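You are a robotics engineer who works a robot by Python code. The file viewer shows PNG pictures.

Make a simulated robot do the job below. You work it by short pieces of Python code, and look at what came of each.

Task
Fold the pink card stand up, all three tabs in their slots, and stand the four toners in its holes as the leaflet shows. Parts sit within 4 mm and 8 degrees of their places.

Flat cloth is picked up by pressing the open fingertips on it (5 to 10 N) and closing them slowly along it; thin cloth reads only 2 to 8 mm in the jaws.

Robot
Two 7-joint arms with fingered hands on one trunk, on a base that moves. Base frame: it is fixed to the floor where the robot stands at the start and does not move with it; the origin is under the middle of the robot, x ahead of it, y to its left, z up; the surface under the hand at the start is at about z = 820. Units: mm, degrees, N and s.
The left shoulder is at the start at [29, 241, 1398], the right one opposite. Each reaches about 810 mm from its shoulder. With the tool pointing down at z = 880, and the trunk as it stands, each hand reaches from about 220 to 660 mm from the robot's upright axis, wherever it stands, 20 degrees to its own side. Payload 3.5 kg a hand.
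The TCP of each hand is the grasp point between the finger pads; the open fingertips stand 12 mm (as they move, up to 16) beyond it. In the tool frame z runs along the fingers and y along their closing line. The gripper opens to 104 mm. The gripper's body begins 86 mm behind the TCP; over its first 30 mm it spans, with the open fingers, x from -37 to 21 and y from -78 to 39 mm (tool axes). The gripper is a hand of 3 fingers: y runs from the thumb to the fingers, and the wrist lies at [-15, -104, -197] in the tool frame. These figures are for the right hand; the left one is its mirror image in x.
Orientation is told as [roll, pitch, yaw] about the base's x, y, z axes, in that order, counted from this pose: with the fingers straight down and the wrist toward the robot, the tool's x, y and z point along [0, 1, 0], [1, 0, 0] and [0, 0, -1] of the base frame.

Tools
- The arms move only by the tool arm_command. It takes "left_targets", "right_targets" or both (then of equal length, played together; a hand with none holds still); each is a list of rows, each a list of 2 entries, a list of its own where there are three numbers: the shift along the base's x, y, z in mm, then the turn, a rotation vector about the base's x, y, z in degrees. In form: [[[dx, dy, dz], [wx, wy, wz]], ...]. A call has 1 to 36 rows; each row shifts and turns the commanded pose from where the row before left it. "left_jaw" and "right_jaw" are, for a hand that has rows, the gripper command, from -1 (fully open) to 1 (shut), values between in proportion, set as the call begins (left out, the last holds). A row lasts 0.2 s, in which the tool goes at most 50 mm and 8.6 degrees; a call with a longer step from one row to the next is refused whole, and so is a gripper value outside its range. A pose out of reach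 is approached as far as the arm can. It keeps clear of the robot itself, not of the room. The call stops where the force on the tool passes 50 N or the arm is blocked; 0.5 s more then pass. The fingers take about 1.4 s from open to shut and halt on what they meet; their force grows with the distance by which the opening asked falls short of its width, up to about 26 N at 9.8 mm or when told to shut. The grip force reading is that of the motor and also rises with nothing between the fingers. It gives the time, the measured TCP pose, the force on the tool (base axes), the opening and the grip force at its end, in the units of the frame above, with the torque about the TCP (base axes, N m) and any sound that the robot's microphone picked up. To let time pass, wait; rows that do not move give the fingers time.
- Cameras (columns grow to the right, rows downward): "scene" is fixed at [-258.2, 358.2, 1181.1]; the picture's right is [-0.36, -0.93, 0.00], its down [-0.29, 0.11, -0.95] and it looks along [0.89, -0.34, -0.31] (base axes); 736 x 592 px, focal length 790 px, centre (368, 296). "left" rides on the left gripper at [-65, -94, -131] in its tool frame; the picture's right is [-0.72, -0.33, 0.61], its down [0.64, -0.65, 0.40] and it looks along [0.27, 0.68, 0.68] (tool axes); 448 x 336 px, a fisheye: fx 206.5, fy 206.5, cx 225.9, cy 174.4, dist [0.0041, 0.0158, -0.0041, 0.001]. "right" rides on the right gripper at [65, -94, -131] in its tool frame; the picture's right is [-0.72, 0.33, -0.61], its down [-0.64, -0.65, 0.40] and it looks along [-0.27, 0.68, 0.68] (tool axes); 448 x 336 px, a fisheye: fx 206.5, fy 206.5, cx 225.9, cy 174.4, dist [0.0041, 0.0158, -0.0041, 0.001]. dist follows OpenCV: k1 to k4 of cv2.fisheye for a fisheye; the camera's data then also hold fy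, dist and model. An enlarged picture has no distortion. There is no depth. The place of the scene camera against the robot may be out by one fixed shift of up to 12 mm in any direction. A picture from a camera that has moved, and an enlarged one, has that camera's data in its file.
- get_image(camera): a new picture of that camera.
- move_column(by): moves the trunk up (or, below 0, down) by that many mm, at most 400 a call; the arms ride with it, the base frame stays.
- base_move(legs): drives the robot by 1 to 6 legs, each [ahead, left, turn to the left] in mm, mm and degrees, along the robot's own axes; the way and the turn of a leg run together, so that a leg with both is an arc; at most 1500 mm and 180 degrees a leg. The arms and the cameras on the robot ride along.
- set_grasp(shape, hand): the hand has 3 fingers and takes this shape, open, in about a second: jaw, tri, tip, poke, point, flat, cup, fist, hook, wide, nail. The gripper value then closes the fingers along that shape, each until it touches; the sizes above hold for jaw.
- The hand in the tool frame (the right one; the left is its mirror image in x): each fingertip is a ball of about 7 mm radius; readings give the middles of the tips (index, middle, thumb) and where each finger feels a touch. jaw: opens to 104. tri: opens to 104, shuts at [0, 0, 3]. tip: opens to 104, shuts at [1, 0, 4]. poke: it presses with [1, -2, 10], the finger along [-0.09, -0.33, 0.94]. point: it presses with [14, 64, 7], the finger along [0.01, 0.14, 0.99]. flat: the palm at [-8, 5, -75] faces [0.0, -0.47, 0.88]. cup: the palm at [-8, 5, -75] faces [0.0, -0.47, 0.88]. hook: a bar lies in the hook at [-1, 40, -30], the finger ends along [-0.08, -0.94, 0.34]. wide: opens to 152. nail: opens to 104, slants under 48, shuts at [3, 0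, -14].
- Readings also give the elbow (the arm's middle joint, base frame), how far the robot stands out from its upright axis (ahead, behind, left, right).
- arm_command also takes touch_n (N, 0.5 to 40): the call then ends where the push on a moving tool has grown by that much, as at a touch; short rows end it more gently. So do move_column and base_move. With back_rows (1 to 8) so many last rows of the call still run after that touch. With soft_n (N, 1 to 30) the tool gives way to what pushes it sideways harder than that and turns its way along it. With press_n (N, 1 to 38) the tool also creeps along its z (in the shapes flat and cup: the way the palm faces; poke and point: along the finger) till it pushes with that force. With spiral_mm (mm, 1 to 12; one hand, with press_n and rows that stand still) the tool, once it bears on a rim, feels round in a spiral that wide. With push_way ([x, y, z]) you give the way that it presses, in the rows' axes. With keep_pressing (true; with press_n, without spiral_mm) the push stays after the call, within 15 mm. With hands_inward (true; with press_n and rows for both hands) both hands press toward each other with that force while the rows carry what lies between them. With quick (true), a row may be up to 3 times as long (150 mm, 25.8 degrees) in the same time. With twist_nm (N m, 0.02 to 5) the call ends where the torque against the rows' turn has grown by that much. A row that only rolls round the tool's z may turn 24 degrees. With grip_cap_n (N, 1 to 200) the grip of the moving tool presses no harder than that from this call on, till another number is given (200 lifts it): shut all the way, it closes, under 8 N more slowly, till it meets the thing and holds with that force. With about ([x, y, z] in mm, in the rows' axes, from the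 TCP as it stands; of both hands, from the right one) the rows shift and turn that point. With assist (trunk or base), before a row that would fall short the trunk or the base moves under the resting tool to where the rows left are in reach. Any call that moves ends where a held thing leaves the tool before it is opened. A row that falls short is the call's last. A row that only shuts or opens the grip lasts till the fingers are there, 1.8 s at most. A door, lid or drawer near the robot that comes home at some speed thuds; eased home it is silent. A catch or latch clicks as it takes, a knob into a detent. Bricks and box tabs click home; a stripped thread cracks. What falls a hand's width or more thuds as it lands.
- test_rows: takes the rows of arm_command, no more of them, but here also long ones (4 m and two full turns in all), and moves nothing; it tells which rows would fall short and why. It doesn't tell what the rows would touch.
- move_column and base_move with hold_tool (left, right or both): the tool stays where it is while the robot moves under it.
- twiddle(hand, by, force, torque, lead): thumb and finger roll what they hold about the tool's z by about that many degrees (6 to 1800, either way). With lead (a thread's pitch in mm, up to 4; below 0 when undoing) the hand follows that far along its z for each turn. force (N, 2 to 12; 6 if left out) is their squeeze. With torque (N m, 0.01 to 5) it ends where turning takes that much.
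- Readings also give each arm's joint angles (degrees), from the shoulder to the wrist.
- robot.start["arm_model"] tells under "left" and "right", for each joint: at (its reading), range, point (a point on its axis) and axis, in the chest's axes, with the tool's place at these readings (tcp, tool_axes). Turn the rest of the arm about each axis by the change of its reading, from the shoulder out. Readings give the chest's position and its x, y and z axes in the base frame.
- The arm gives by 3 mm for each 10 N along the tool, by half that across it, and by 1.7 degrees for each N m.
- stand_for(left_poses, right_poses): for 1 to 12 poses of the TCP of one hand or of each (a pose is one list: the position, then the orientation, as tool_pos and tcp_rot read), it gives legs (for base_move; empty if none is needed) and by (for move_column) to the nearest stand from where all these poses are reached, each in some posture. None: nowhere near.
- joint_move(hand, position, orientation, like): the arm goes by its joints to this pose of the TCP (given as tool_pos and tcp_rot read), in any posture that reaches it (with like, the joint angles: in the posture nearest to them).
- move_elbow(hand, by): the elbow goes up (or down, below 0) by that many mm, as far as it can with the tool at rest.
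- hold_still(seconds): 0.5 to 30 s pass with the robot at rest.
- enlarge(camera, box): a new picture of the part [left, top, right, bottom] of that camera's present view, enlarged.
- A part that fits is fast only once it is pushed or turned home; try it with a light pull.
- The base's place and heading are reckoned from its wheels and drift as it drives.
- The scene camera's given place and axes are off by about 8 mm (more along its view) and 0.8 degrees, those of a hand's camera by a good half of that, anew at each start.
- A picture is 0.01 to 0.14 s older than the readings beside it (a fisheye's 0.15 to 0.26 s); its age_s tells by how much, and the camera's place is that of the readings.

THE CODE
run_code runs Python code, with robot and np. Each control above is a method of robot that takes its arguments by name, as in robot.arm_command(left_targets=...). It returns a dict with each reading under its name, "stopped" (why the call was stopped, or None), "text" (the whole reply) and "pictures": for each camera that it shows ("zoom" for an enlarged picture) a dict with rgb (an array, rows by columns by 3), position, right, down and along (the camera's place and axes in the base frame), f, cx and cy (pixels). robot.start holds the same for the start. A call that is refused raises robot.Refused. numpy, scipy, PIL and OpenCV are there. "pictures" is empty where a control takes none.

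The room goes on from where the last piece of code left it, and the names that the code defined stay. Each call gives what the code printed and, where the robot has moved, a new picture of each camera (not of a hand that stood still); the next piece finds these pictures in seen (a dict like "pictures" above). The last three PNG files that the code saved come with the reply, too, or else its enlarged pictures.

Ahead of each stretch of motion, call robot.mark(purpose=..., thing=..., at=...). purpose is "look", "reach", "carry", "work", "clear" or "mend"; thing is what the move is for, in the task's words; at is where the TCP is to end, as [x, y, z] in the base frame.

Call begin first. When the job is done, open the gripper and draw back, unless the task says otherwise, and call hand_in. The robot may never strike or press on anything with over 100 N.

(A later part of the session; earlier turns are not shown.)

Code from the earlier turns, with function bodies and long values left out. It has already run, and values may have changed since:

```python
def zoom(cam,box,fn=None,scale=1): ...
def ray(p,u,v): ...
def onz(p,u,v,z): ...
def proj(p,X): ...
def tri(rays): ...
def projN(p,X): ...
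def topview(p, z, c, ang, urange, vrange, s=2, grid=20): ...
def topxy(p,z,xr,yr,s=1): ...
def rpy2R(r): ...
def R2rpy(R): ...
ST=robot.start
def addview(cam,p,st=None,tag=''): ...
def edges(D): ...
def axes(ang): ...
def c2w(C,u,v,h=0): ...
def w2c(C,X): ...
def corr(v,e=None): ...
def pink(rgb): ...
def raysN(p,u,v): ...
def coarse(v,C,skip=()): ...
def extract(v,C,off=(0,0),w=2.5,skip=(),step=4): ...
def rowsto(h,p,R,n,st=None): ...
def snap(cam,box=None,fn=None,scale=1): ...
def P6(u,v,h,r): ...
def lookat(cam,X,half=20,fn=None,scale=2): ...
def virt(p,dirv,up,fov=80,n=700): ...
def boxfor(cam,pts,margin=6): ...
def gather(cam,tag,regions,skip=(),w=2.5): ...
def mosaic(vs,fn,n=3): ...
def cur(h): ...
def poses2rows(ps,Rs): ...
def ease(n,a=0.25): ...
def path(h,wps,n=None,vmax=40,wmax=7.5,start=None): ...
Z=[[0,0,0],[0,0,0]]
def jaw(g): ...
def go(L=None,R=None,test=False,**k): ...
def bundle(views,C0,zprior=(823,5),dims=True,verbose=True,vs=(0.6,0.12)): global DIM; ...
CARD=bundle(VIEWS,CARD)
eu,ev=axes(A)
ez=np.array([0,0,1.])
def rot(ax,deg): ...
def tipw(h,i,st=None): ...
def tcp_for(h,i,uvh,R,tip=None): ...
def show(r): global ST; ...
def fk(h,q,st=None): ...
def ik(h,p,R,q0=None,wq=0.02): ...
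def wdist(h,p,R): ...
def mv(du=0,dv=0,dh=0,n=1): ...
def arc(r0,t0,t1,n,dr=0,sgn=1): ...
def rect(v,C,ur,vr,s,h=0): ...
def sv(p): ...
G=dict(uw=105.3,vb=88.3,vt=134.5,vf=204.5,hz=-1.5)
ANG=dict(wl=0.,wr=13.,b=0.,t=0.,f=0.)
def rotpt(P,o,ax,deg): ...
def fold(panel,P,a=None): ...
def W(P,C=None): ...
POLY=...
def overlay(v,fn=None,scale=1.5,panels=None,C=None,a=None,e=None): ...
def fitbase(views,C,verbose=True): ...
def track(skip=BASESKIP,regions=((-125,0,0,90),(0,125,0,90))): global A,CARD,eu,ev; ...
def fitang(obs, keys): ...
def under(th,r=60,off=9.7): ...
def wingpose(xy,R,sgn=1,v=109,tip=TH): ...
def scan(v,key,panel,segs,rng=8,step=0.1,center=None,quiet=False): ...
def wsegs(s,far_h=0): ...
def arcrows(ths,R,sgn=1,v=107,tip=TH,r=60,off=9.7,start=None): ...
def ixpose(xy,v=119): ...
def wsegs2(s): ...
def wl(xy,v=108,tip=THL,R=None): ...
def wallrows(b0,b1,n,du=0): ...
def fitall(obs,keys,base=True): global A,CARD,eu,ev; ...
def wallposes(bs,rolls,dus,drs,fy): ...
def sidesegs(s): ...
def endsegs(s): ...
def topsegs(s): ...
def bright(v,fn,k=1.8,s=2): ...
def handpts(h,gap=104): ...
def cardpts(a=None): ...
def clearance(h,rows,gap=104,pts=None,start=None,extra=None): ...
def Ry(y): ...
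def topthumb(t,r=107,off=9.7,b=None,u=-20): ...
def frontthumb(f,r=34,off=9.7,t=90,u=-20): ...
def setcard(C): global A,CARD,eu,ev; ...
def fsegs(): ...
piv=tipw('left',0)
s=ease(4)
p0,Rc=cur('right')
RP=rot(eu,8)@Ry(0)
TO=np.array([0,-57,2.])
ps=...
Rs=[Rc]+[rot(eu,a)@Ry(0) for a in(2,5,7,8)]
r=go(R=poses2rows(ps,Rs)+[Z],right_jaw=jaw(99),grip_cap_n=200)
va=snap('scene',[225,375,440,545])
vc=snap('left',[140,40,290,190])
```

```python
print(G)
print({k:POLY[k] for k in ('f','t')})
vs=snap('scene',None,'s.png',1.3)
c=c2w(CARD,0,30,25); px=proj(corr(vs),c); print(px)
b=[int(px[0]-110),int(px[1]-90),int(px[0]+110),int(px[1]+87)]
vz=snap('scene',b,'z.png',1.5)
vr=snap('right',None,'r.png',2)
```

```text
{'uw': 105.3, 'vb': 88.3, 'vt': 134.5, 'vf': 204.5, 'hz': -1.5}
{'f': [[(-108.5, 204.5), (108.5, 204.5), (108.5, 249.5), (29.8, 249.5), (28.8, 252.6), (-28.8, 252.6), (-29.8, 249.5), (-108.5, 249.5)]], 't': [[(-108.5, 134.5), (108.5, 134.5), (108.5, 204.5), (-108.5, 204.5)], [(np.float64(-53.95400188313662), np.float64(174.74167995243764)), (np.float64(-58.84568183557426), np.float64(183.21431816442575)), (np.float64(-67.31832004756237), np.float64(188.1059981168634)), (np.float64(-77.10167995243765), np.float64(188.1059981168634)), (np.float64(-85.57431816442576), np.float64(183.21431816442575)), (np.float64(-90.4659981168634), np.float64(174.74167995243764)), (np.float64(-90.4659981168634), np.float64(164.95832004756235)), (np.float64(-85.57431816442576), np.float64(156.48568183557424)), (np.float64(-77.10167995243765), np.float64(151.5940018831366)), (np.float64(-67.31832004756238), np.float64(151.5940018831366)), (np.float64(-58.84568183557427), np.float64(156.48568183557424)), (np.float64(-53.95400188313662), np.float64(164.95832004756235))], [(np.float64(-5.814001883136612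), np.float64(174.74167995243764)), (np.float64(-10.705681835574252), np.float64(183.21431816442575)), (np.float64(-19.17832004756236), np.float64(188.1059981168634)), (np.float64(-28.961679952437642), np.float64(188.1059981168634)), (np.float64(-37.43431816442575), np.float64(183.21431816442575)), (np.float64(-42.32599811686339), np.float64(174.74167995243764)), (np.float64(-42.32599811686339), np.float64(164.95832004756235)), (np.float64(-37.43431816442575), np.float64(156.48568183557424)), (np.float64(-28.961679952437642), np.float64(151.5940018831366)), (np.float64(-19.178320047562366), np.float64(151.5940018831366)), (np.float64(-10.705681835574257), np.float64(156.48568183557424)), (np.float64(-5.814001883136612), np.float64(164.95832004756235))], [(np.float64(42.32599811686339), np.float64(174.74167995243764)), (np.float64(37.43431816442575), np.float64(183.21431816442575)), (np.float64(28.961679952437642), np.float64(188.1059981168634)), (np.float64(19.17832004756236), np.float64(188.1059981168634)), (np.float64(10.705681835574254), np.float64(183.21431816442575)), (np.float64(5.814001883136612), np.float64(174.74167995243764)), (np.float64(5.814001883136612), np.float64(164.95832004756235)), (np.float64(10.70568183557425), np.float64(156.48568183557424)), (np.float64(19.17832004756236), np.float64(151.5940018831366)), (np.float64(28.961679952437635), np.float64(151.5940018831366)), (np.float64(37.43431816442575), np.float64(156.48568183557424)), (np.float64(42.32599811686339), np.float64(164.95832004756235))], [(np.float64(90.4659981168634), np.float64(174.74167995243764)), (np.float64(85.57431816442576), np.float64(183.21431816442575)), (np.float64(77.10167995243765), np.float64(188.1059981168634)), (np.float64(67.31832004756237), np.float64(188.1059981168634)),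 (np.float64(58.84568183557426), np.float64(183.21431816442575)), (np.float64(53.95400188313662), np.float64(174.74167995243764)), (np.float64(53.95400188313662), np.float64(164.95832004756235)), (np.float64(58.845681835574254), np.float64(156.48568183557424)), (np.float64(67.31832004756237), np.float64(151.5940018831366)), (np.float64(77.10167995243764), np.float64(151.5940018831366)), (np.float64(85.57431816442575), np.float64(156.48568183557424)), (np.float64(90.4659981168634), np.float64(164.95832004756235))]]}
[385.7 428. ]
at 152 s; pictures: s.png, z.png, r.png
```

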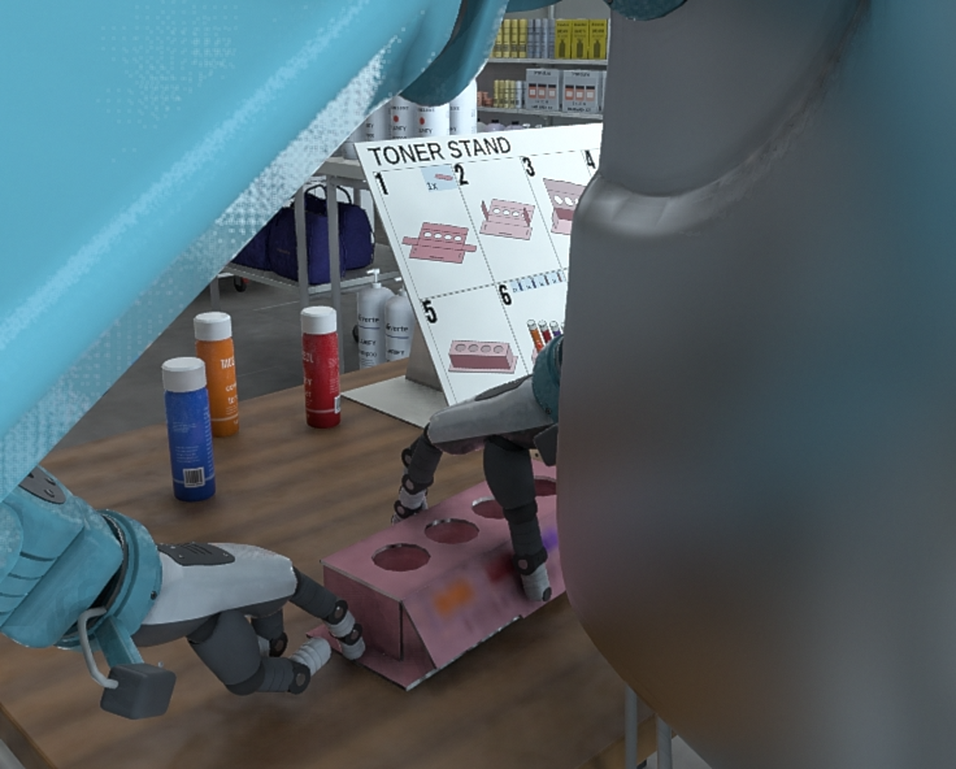

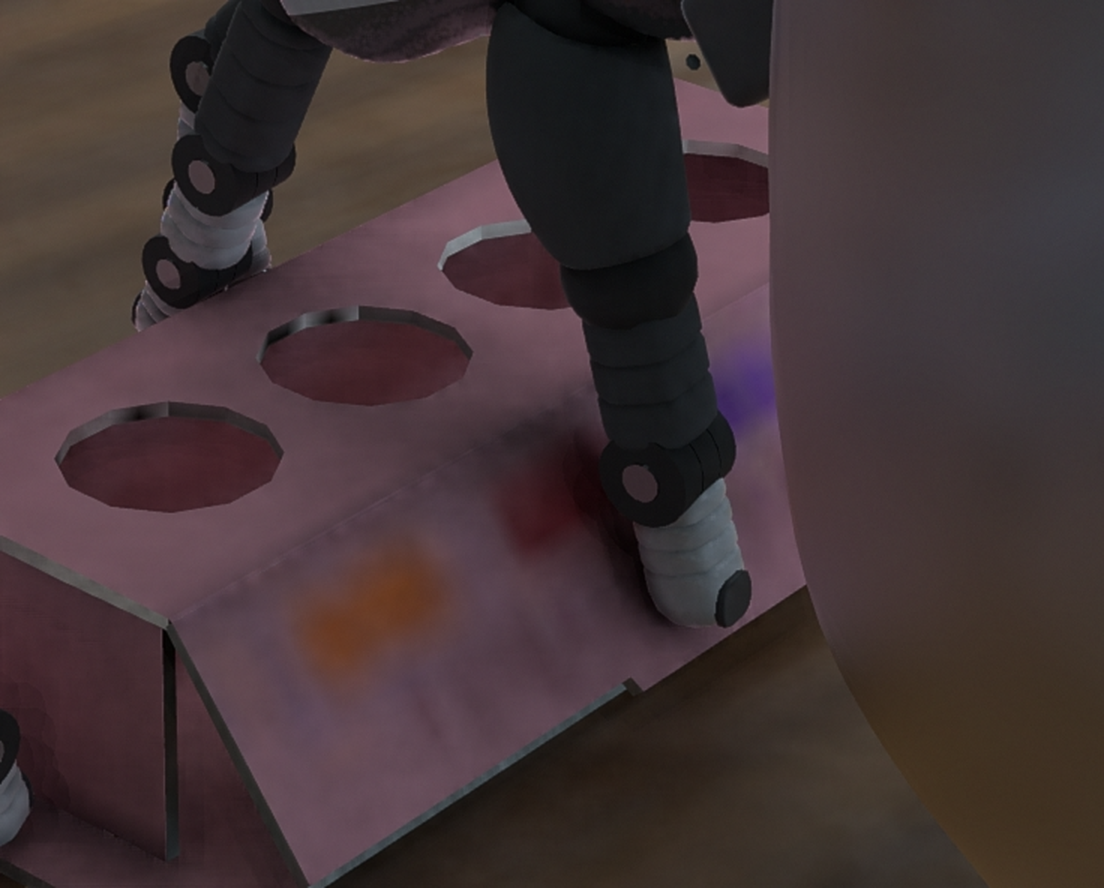

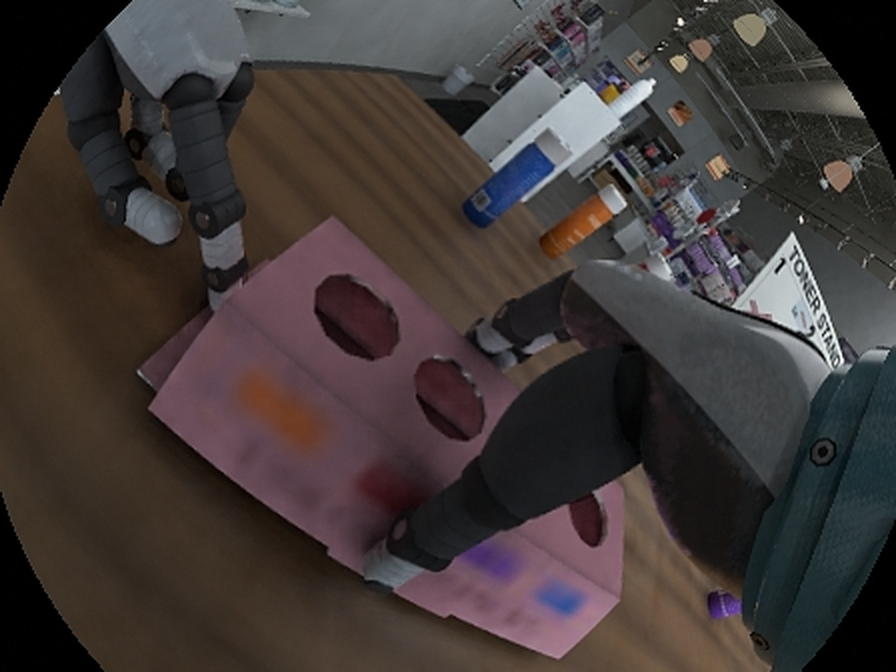

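```python
robot.mark(purpose='work',thing='front wall of the pink card stand',at=c2w(CARD,-11.7,52.5,32).tolist())
r=go(R=mv(0,2.4,1.2,2)+[Z]*4,right_jaw=1.0,grip_cap_n=18)
print(r['right_touch'],r['right_fingertips'])
vz=snap('scene',b,'z.png',1.5)
```

```text
stopped: None t 154.3
left uvh [-180.6   55.3  -10.5] rot [-0.1, -12.6, -53.3] F(uvz) [ 0.2 -1.  19.1] gap 96.0 gf 0.1 | index [-117.5   50.6    2.7] thumb [-153.8   40.6   22.5]
     q [-42.7, 45.2, 13.6, 119.6, 90.1, -41.9, -69.1]
right uvh [-9.9 53.2 28.2] rot [-0.3, -8.1, 28.8] F(uvz) [-0.6  2.3  0.9] gap 80.1 gf 16.2 | index [-15.6  93.6  29.8] thumb [-10.2  -0.8  17.7]
     q [50.5, -1.4, -96.1, 101.1, 1.4, -82.6, 75.4]
    left_mean force : [-0.53, 0.2, 19.5]
    left_still pressing with : 20
    left_touch : [[-14.6, 62.8, 3.2], None, None]
    right_mean force : [-0.27, -0.05, 0.99]
    right_touch : [[5.4, 36.2, 2.9], [-11.1, 36.6, 3.1], [-1.0, -50.5, 5.3]]
[[5.4, 36.2, 2.9], [-11.1, 36.6, 3.1], [-1.0, -50.5, 5.3]] [[5.6, 40.3, 4.1], [-11.2, 40.8, 4.1], [0.3, -54.9, 2.8]]
at 154 s; pictures: scene, right, z.png
```

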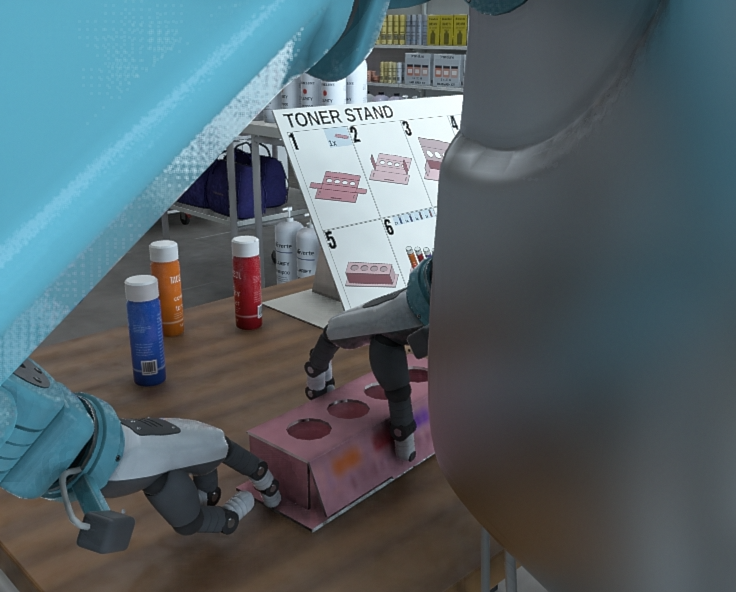

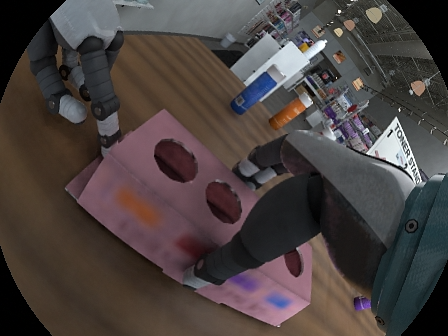

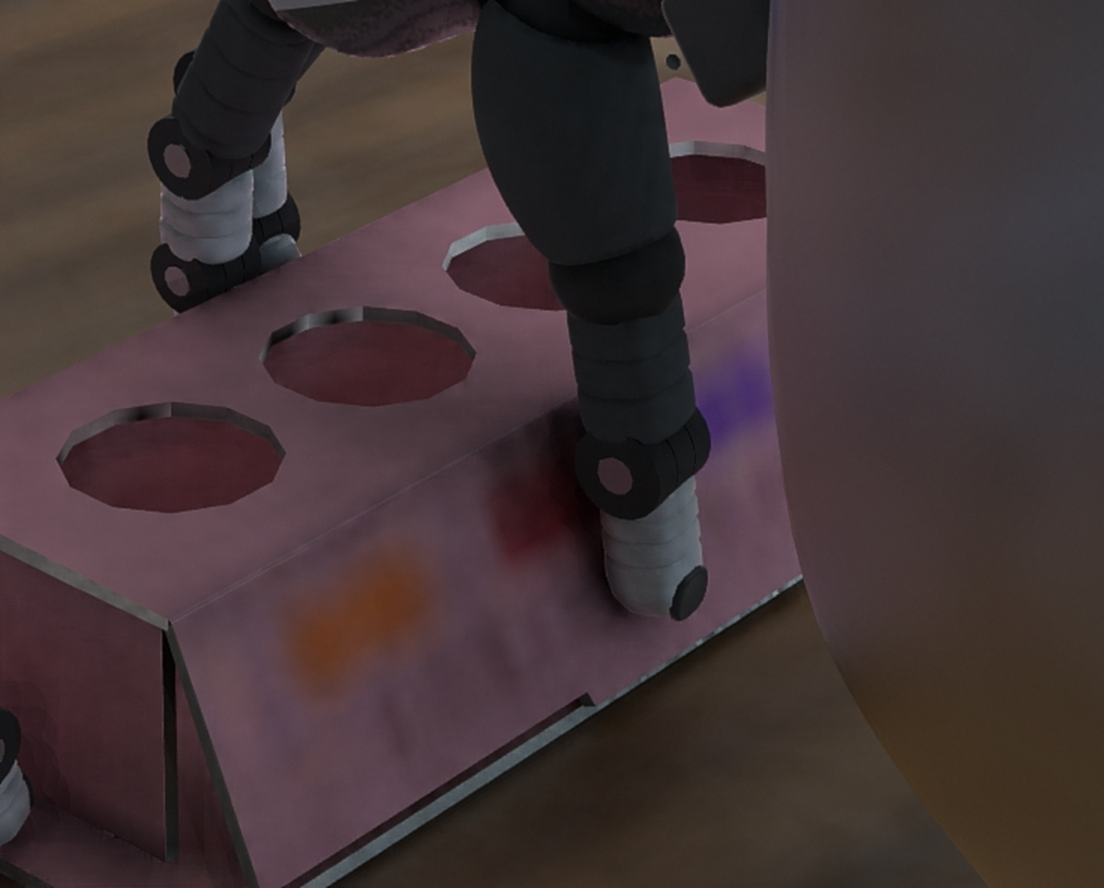

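```python
p,Rr=cur('right')
piv=c2w(CARD,-10,90,30)
robot.mark(purpose='work',thing='front wall of the pink card stand',at=c2w(CARD,-10,53,31).tolist())
rows=[[[0,0,0],(-0.75*eu).tolist()] for i in range(4)]+[Z]*3
r=go(R=rows,about=(piv-p).tolist())
print(r['right_touch'],r['right_fingertips'])
vz=snap('scene',b,'z.png',1.5)
```

```text
stopped: None t 156.1
left uvh [-180.5   54.9  -10.2] rot [-0.1, -12.6, -53.3] F(uvz) [-1.5 -1.9 20.3] gap 0.1 gf 0.1 | index [-118.6   50.4    3.2] thumb [-153.7   40.2   22.8]
     q [-42.7, 45.2, 13.7, 119.7, 90.3, -42.0, -69.2]
right uvh [-10.9  54.3  31.5] rot [-0.2, -5.8, 28.6] F(uvz) [2.6 2.9 0.9] gap 78.9 gf 18.2 | index [-16.7  92.1  31.8] thumb [-12.8   5.3  23. ]
     q [48.4, -1.7, -92.3, 100.6, 2.9, -83.3, 71.1]
    left_mean force : [-1.94, -0.16, 20.4]
    left_still pressing with : 20
    left_touch : [[-13.4, 62.3, 3.4], None, None]
    right_mean force : [4.02, 0.51, 0.79]
    right_touch : [[6.0, 33.7, 4.0], [-10.7, 32.4, 1.9], [2.1, -38.0, -18.0]]
[[6.0, 33.7, 4.0], [-10.7, 32.4, 1.9], [2.1, -38.0, -18.0]] [[5.9, 37.7, 3.5], [-10.9, 38.2, 3.7], [1.8, -49.6, 3.5]]
at 156 s; pictures: scene, z.png
```

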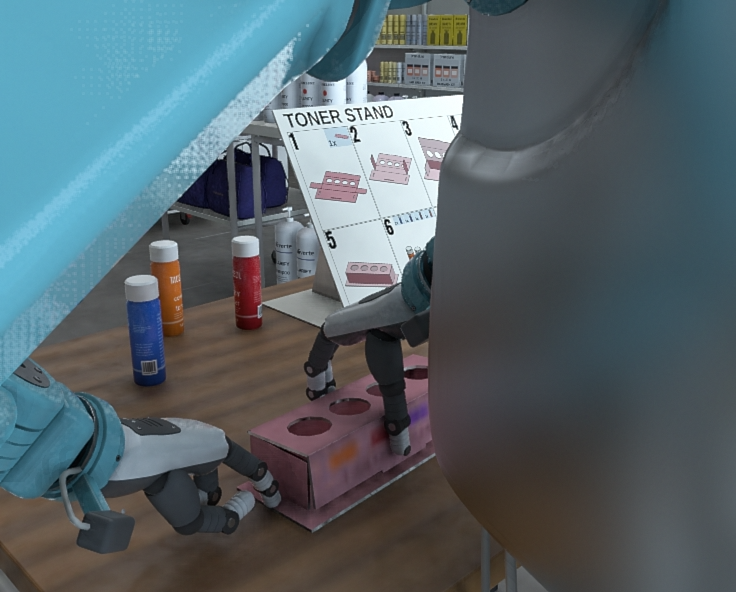

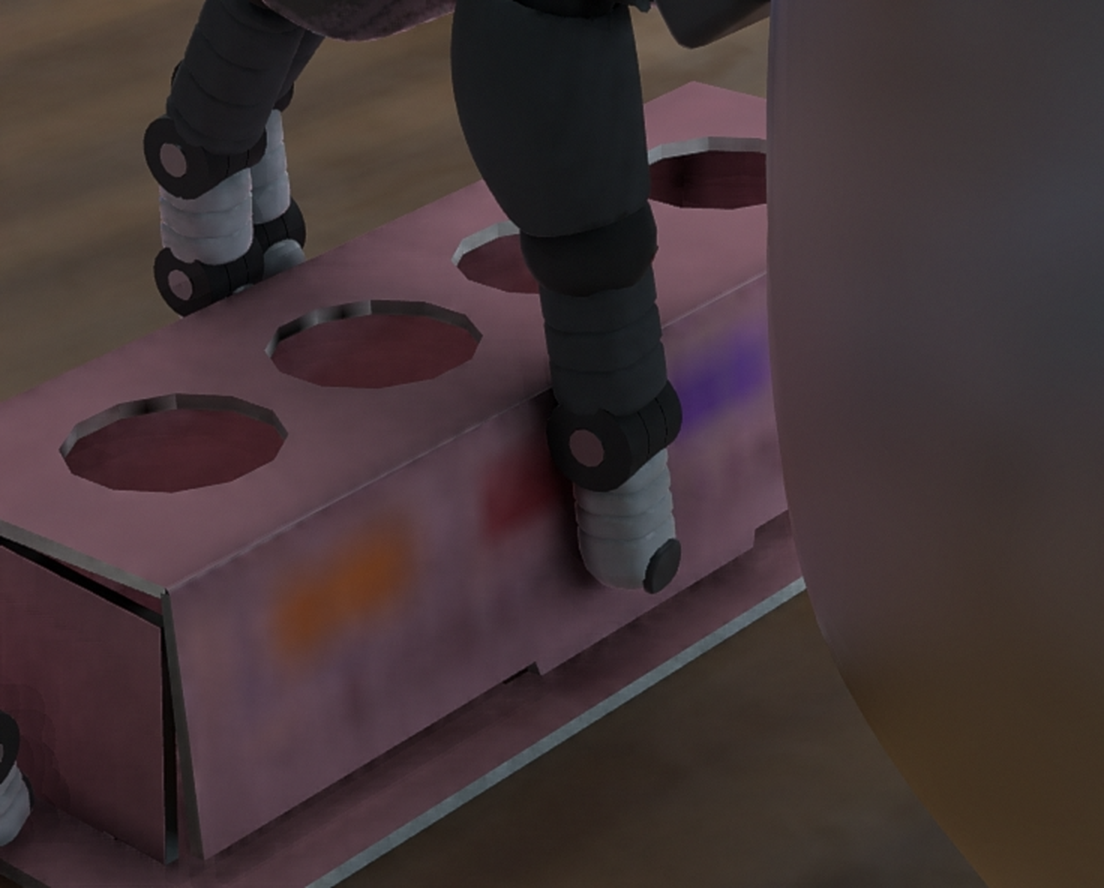

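```python
im=overlay(vz,'o.png',1.5,panels=['base','f','t','wl'],a={**ANG,'t':86.5,'f':86})
b2=[290,440,400,528]
vz2=snap('scene',b2,None)
bright(vz2,'z2.png',1.6,1.5)
vr=snap('right',[40,90,340,315],None)
bright(vr,'r.png',1.5,2.2)
vl=snap('left',None,None)
```

```text
at 156 s; pictures: o.png, z2.png, r.png
```

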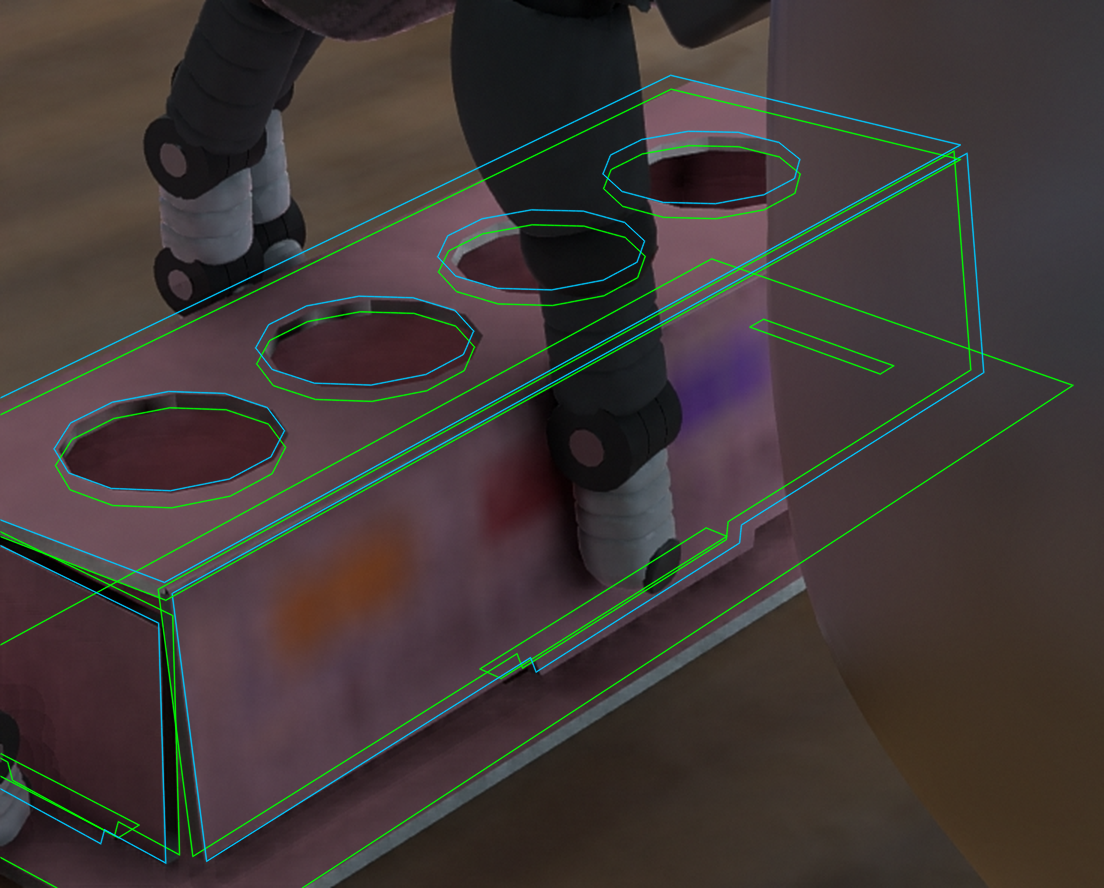

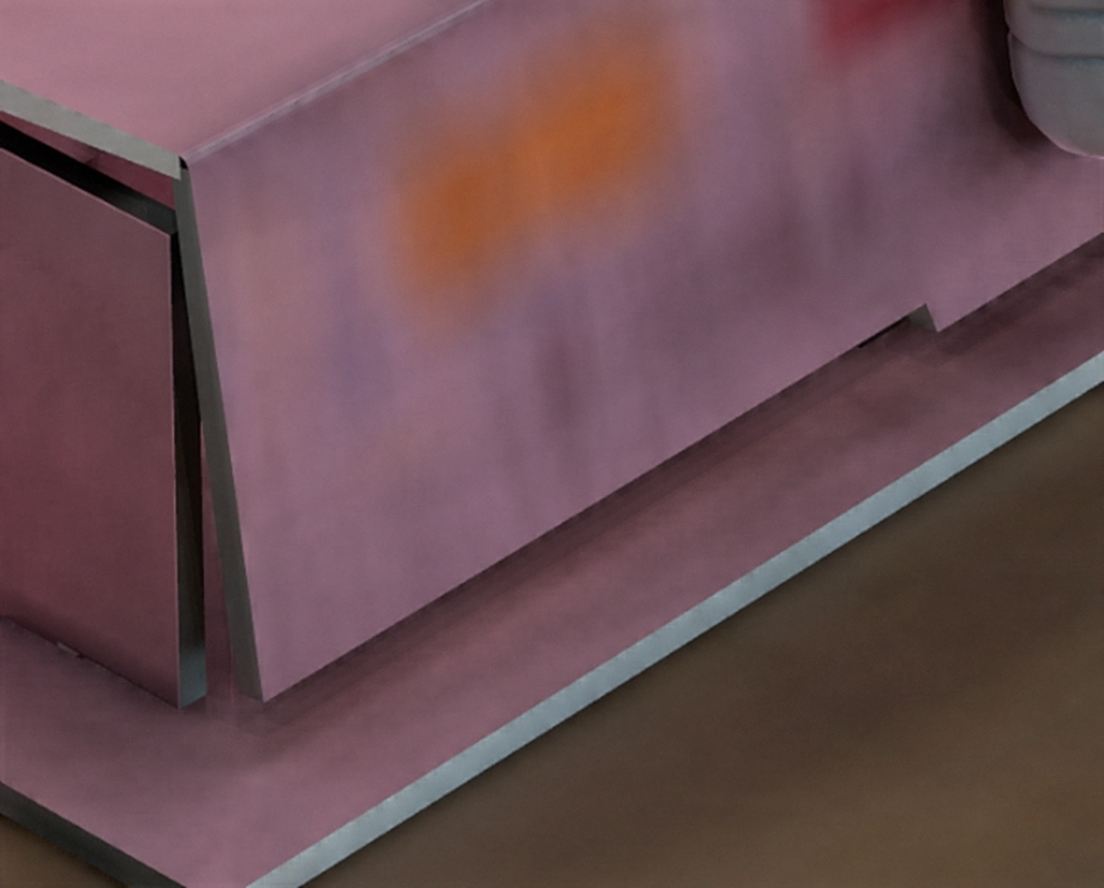

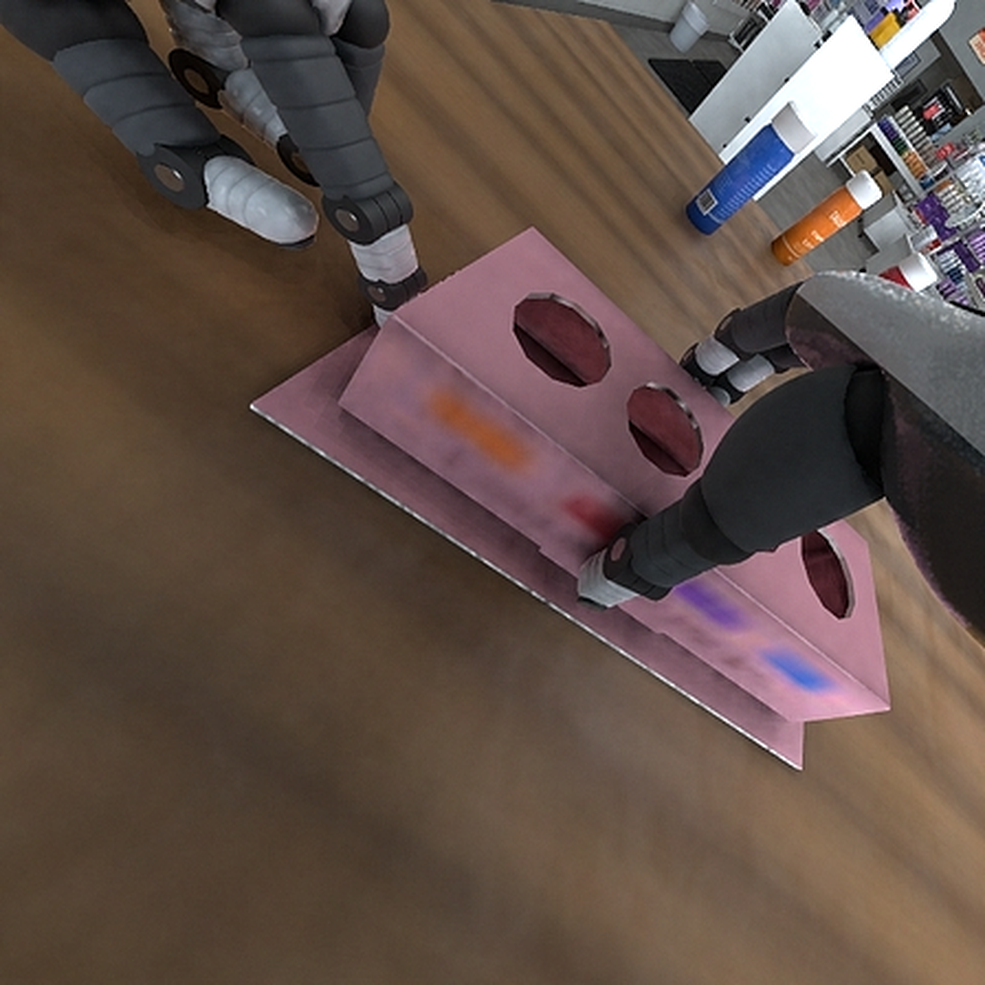

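```python
fitall([(vz,1.5,'f',(-108.5,249.5,-3),(204,858)),(vz,1.5,'f',(-28.8,252.6,-3),(541,675)),(vz,1.5,'f',(28.8,252.6,-3),(753,545)),
        (vz,1.5,'t',(108.5,134.5,-3),(692,82)),(vz,1.5,'t',(-108.5,204.5,-3),(164,589)),
        (vz2,1.5,'f',(-108.5,249.5,-3),(264,701)),(vz2,1.5,'f',(-28.8,252.6,-3),(938,332)),(vz2,1.5,'t',(-108.5,204.5,-3),(180,156)),(vz2,1.5,'t',(-108.5,204.5,0),(180,181)),
        (vr,2.2,'base',(-123.5,0,0),(251,405)),(vr,2.2,'base',(123.5,0,0),(802,768))],['t','f'])
print(fold('f',[(0,252.6,-3),(0,252.6,0),(0,204.5,-1.5)]))
show(ST)
p,Rl=cur('left'); 
tipL=np.array([-14,64,1.0])
def Lpose(u,v,h,R_): return (c2w(CARD,u,v,h)-R_@tipL,R_)
print(w2c(CARD,p+Rl@tipL))
RL2=rot(ez,8)@Rl
st=(p-np.array([0,0,5]),Rl)
rowsL=path('left',[Lpose(-121,48,13,Rl),Lpose(-122,10,15,RL2),Lpose(-113,-4,15,RL2),Lpose(-98,-3,14,RL2)],n=9,start=st)
go(L=rowsL+mv(0,18,0,3),test=True)
```

```text
[286.78, 110.03, 823.08, 27.46] {'wl': 88.66, 'wr': 90.3, 'b': 89.75, 't': 87.31, 'f': 85.25} res px [ 2.4  4.7  2.   2.2 -1.3  5.2  1.4 -5.5  1.4 -4.9 -2.1  3.4 -2.6  1.3 -0.1 -9.   2.2  1.5 -1.1  1.2 -3.  -2.2]
[[ 0.  10.7  0.8]
 [ 0.  13.6  0.4]
 [ 0.  18.6 48.3]]
stopped: None t 156.1
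left uvh [-182.1   52.6  -10.2] rot [-0.1, -12.6, -53.3] F(uvz) [-1.5 -1.9 20.3] gap 0.1 gf 0.1 | index [-120.2   49.4    3.2] thumb [-155.    38.5   22.8]
     q [-42.7, 45.2, 13.7, 119.7, 90.3, -42.0, -69.2]
right uvh [-12.6  55.7  31.5] rot [-0.2, -5.8, 28.6] F(uvz) [2.6 3.  0.9] gap 78.9 gf 18.2 | index [-19.2  93.4  31.8] thumb [-13.4   6.7  23. ]
     q [48.4, -1.7, -92.3, 100.6, 2.9, -83.3, 71.1]
    left_mean force : [-1.94, -0.16, 20.4]
    left_still pressing with : 20
    left_touch : [[-13.4, 62.3, 3.4], None, None]
    right_mean force : [4.02, 0.51, 0.79]
    right_touch : [[6.0, 33.7, 4.0], [-10.7, 32.4, 1.9], [2.1, -38.0, -18.0]]
[-118.    48.9    2.8]
every row is in reach
left fingertips at the last pose, as now bent (base frame): [[251.0, 209.0, 830.0], [213.0, 281.0, 875.0], [223.0, 231.0, 851.0]]
at 156 s; pictures: scene
```

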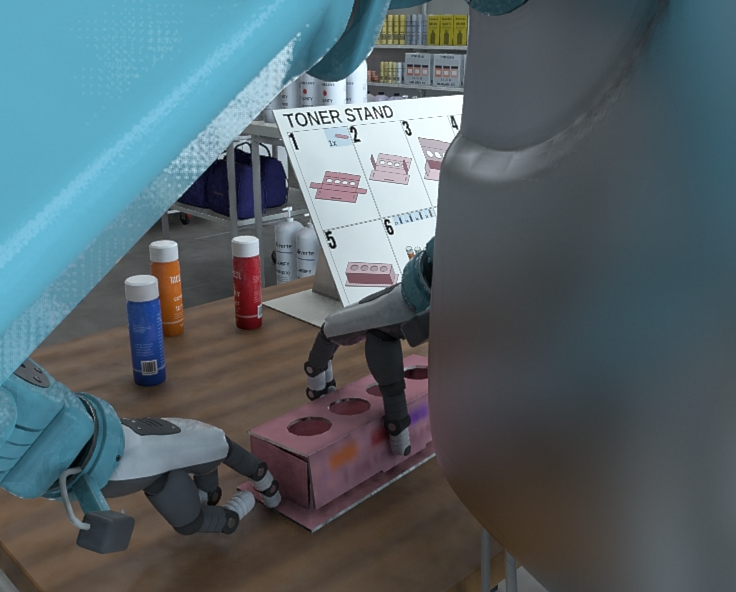

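```python
go(L=[Z],test=True); print(tipw('left',0),tipw('left',1),tipw('left',2))
print(np.sum([r_[0] for r_ in rowsL],0), c2w(CARD,-98,15,14))
go(R=[Z],test=True); print(tipw('right',0),tipw('right',2))
```

```text
every row is in reach
left fingertips at the last pose, as now bent (base frame): [[272.0, 243.0, 814.0], [244.0, 319.0, 859.0], [247.0, 268.0, 835.0]]
[275.2 239.4 826.3] [246.5 317.7 868.5] [249.4 265.3 845.9]
[-44.7 -45.9  16.2] [254.9 203.9 837.1]
every row is in reach
right fingertips at the last pose, as now bent (base frame): [[360.0, 171.0, 853.0], [368.0, 156.0, 854.0], [285.0, 124.0, 845.0]]
[360.8 170.2 854.9] [286.5 125.  846.1]
at 156 s; pictures: scene
```

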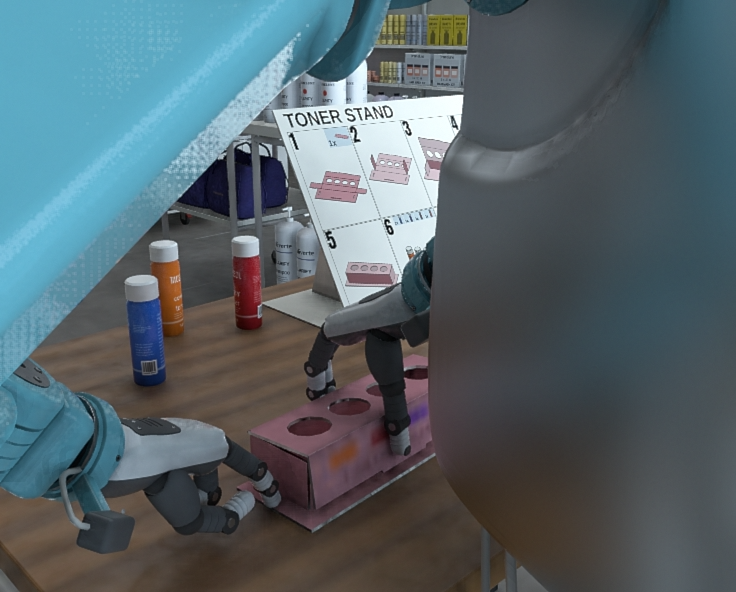

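```python
Rlc=rpy2R([0,-10.5,-53.3]); tipL=np.array([-13.4,63.2,0.6])
st=(np.array([272,243,814.])-Rlc@tipL,Rlc)
RL2=rot(ez,8)@Rlc
rowsL=path('left',[Lpose(-124.5,48,9,Rlc),Lpose(-124,34,15,Rlc),Lpose(-123,8,15,RL2),Lpose(-114,-4,15,RL2),Lpose(-98,-4,14,RL2)],n=9,start=st)
go(L=rowsL,test=True); print(c2w(CARD,-98,-4,14))
robot.mark(purpose='reach',thing='front wall of the pink card stand',at=Lpose(-98,-4,14,RL2)[0].tolist())
r=go(L=rowsL)
vz=snap('scene',b,'z.png',1.5)
```

```text
every row is in reach
left fingertips at the last pose, as now bent (base frame): [[238.0, 195.0, 837.0], [200.0, 266.0, 882.0], [210.0, 216.0, 858.0]]
[238.  195.1 837.1]
stopped: None t 158.4
left uvh [-160.4   -9.7    4.4] rot [0.2, -9.9, -45.7] F(uvz) [1.1 0.1 0.5] gap 0.1 gf 0.0 | index [-97.8  -5.2  15.2] thumb [-130.1  -19.8   36.1]
     q [-52.7, 34.6, 12.6, 134.9, 64.2, -38.7, -49.6]
right uvh [-13.8  54.2  31.1] rot [-0.2, -5.6, 28.9] F(uvz) [-0.2 -0.4  2.3] gap 78.1 gf 17.9 | index [-21.3  91.5  31.2] thumb [-12.4   4.3  21.9]
     q [48.4, -1.8, -92.3, 100.7, 3.0, -83.4, 71.0]
    right_touch : [[6.0, 32.3, 4.7], [-10.5, 31.4, 4.8], [0.7, -38.4, -17.9]]
at 158 s; pictures: scene, left, z.png
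```

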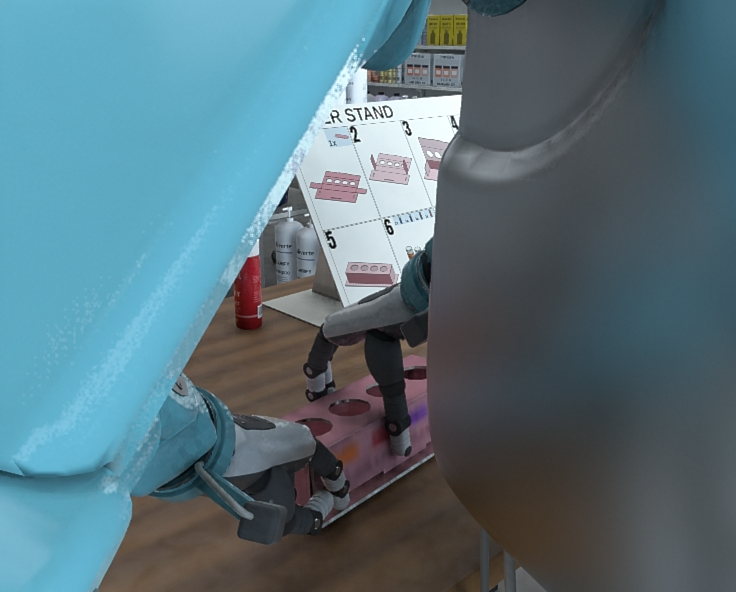

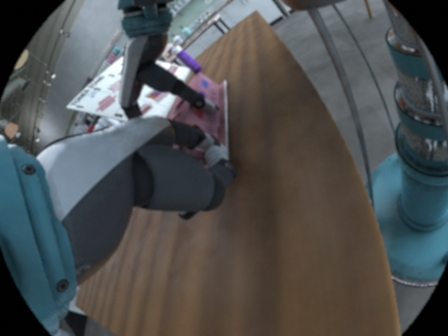

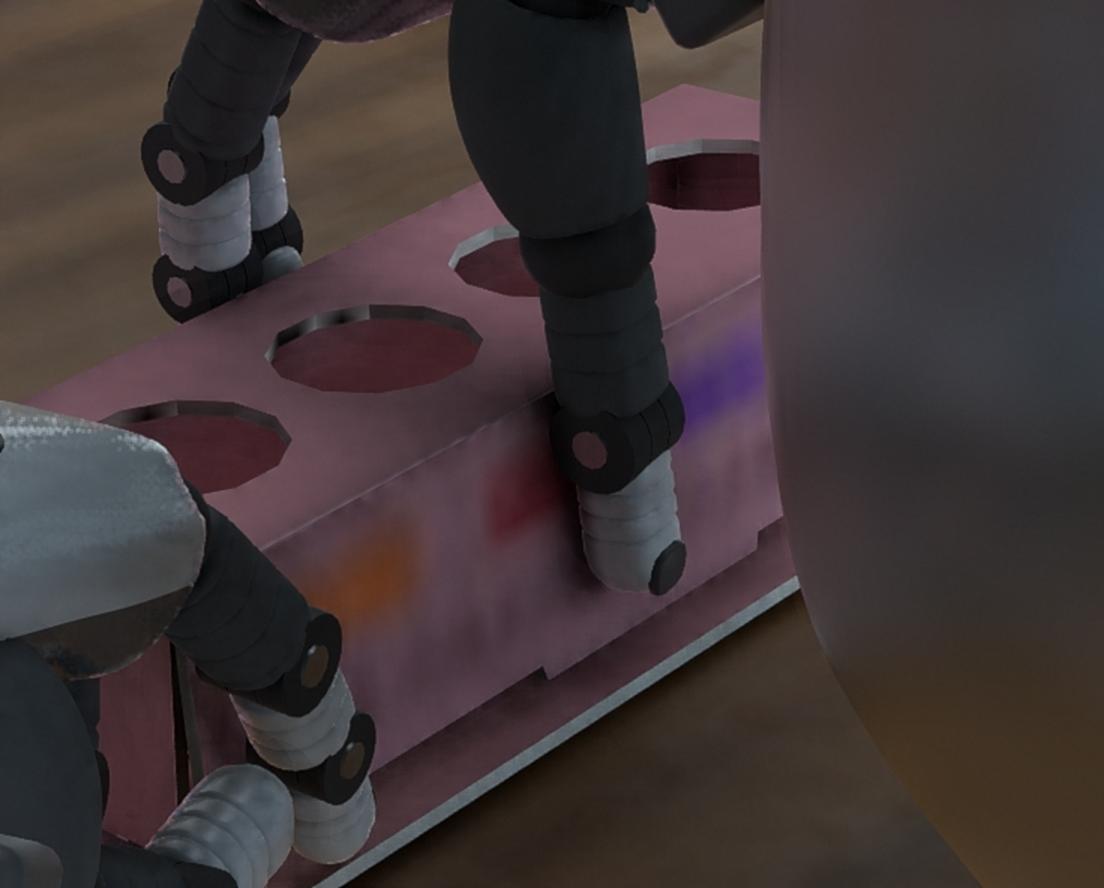

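```python
robot.mark(purpose='work',thing='front wall of the pink card stand',at=(cur('left')[0]+17*ev).tolist())
r=go(L=mv(0,6,0,1)+mv(0,12,0,6),touch_n=7)
print(r['left_touch'],r['left_fingertips'])
vz=snap('scene',b,'z.png',1.5)
```

```text
stopped: None t 160.2
left uvh [-158.5    7.7    4.6] rot [0.1, -10.0, -46.2] F(uvz) [-0.6 -3.4 -0.6] gap 95.9 gf 0.1 | index [-95.8  11.6  15.5] thumb [-128.4   -2.7   36.4]
     q [-49.5, 36.6, 12.8, 133.2, 65.9, -39.9, -48.7]
right uvh [-13.   55.7  31.1] rot [-0.3, -5.7, 28.7] F(uvz) [-0.   4.1  2.7] gap 76.3 gf 18.0 | index [-19.2  93.   29.7] thumb [-13.1   9.   21.2]
     q [48.4, -1.8, -92.3, 100.5, 2.8, -83.4, 71.1]
    left_touch : [[-9.8, 65.1, 2.1], None, None]
    right_touch : [[6.1, 32.1, 3.7], [-10.8, 31.3, 4.3], [1.1, -42.0, 5.4]]
    heard : click
[[-9.8, 65.1, 2.1], None, None] [[-13.9, 62.2, -0.1], [10.5, -6.7, -58.5], [-18.4, 31.1, -26.8]]
at 160 s; pictures: scene, left, z.png
```

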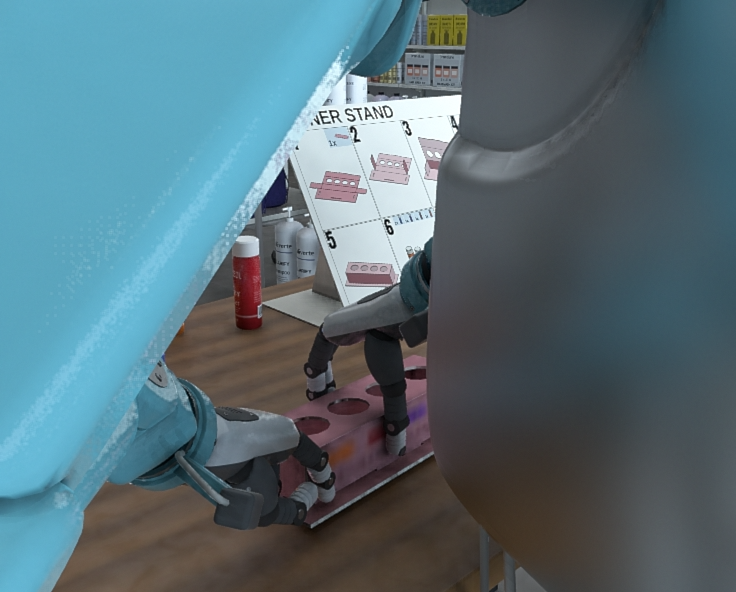

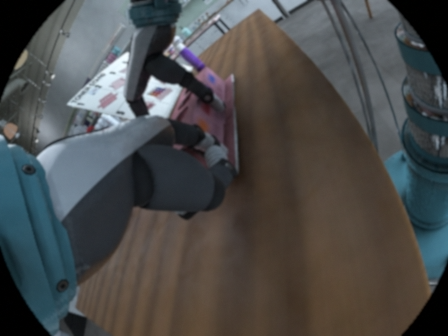

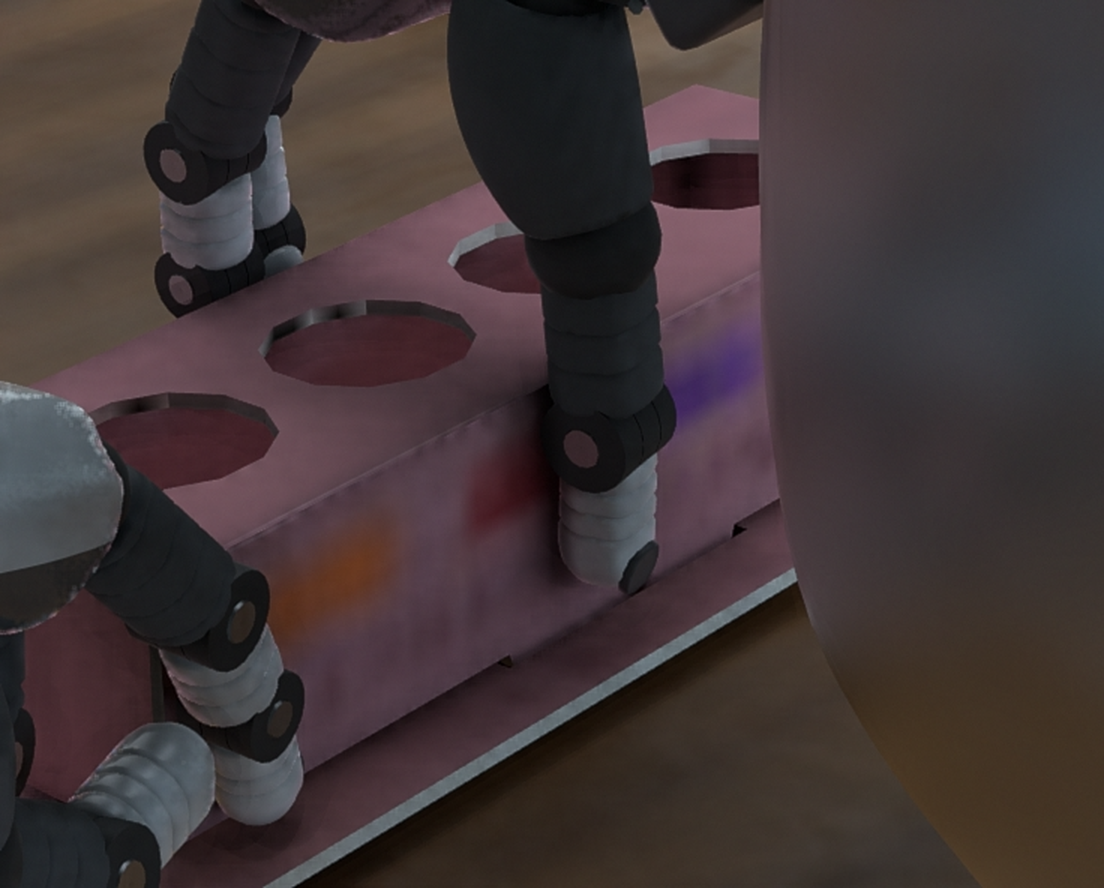

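```python
vz2=snap('scene',[325,425,435,513],None)
bright(vz2,'z2.png',1.7,1.5)
vr=snap('right',[60,130,340,336],None)
bright(vr,'r.png',1.5,2.2)
overlay(vz,'o.png',1.5,panels=['base','f'],a={**ANG,'t':90.25,'f':90})
```

```text
at 160 s; pictures: z2.png, r.png, o.png
```

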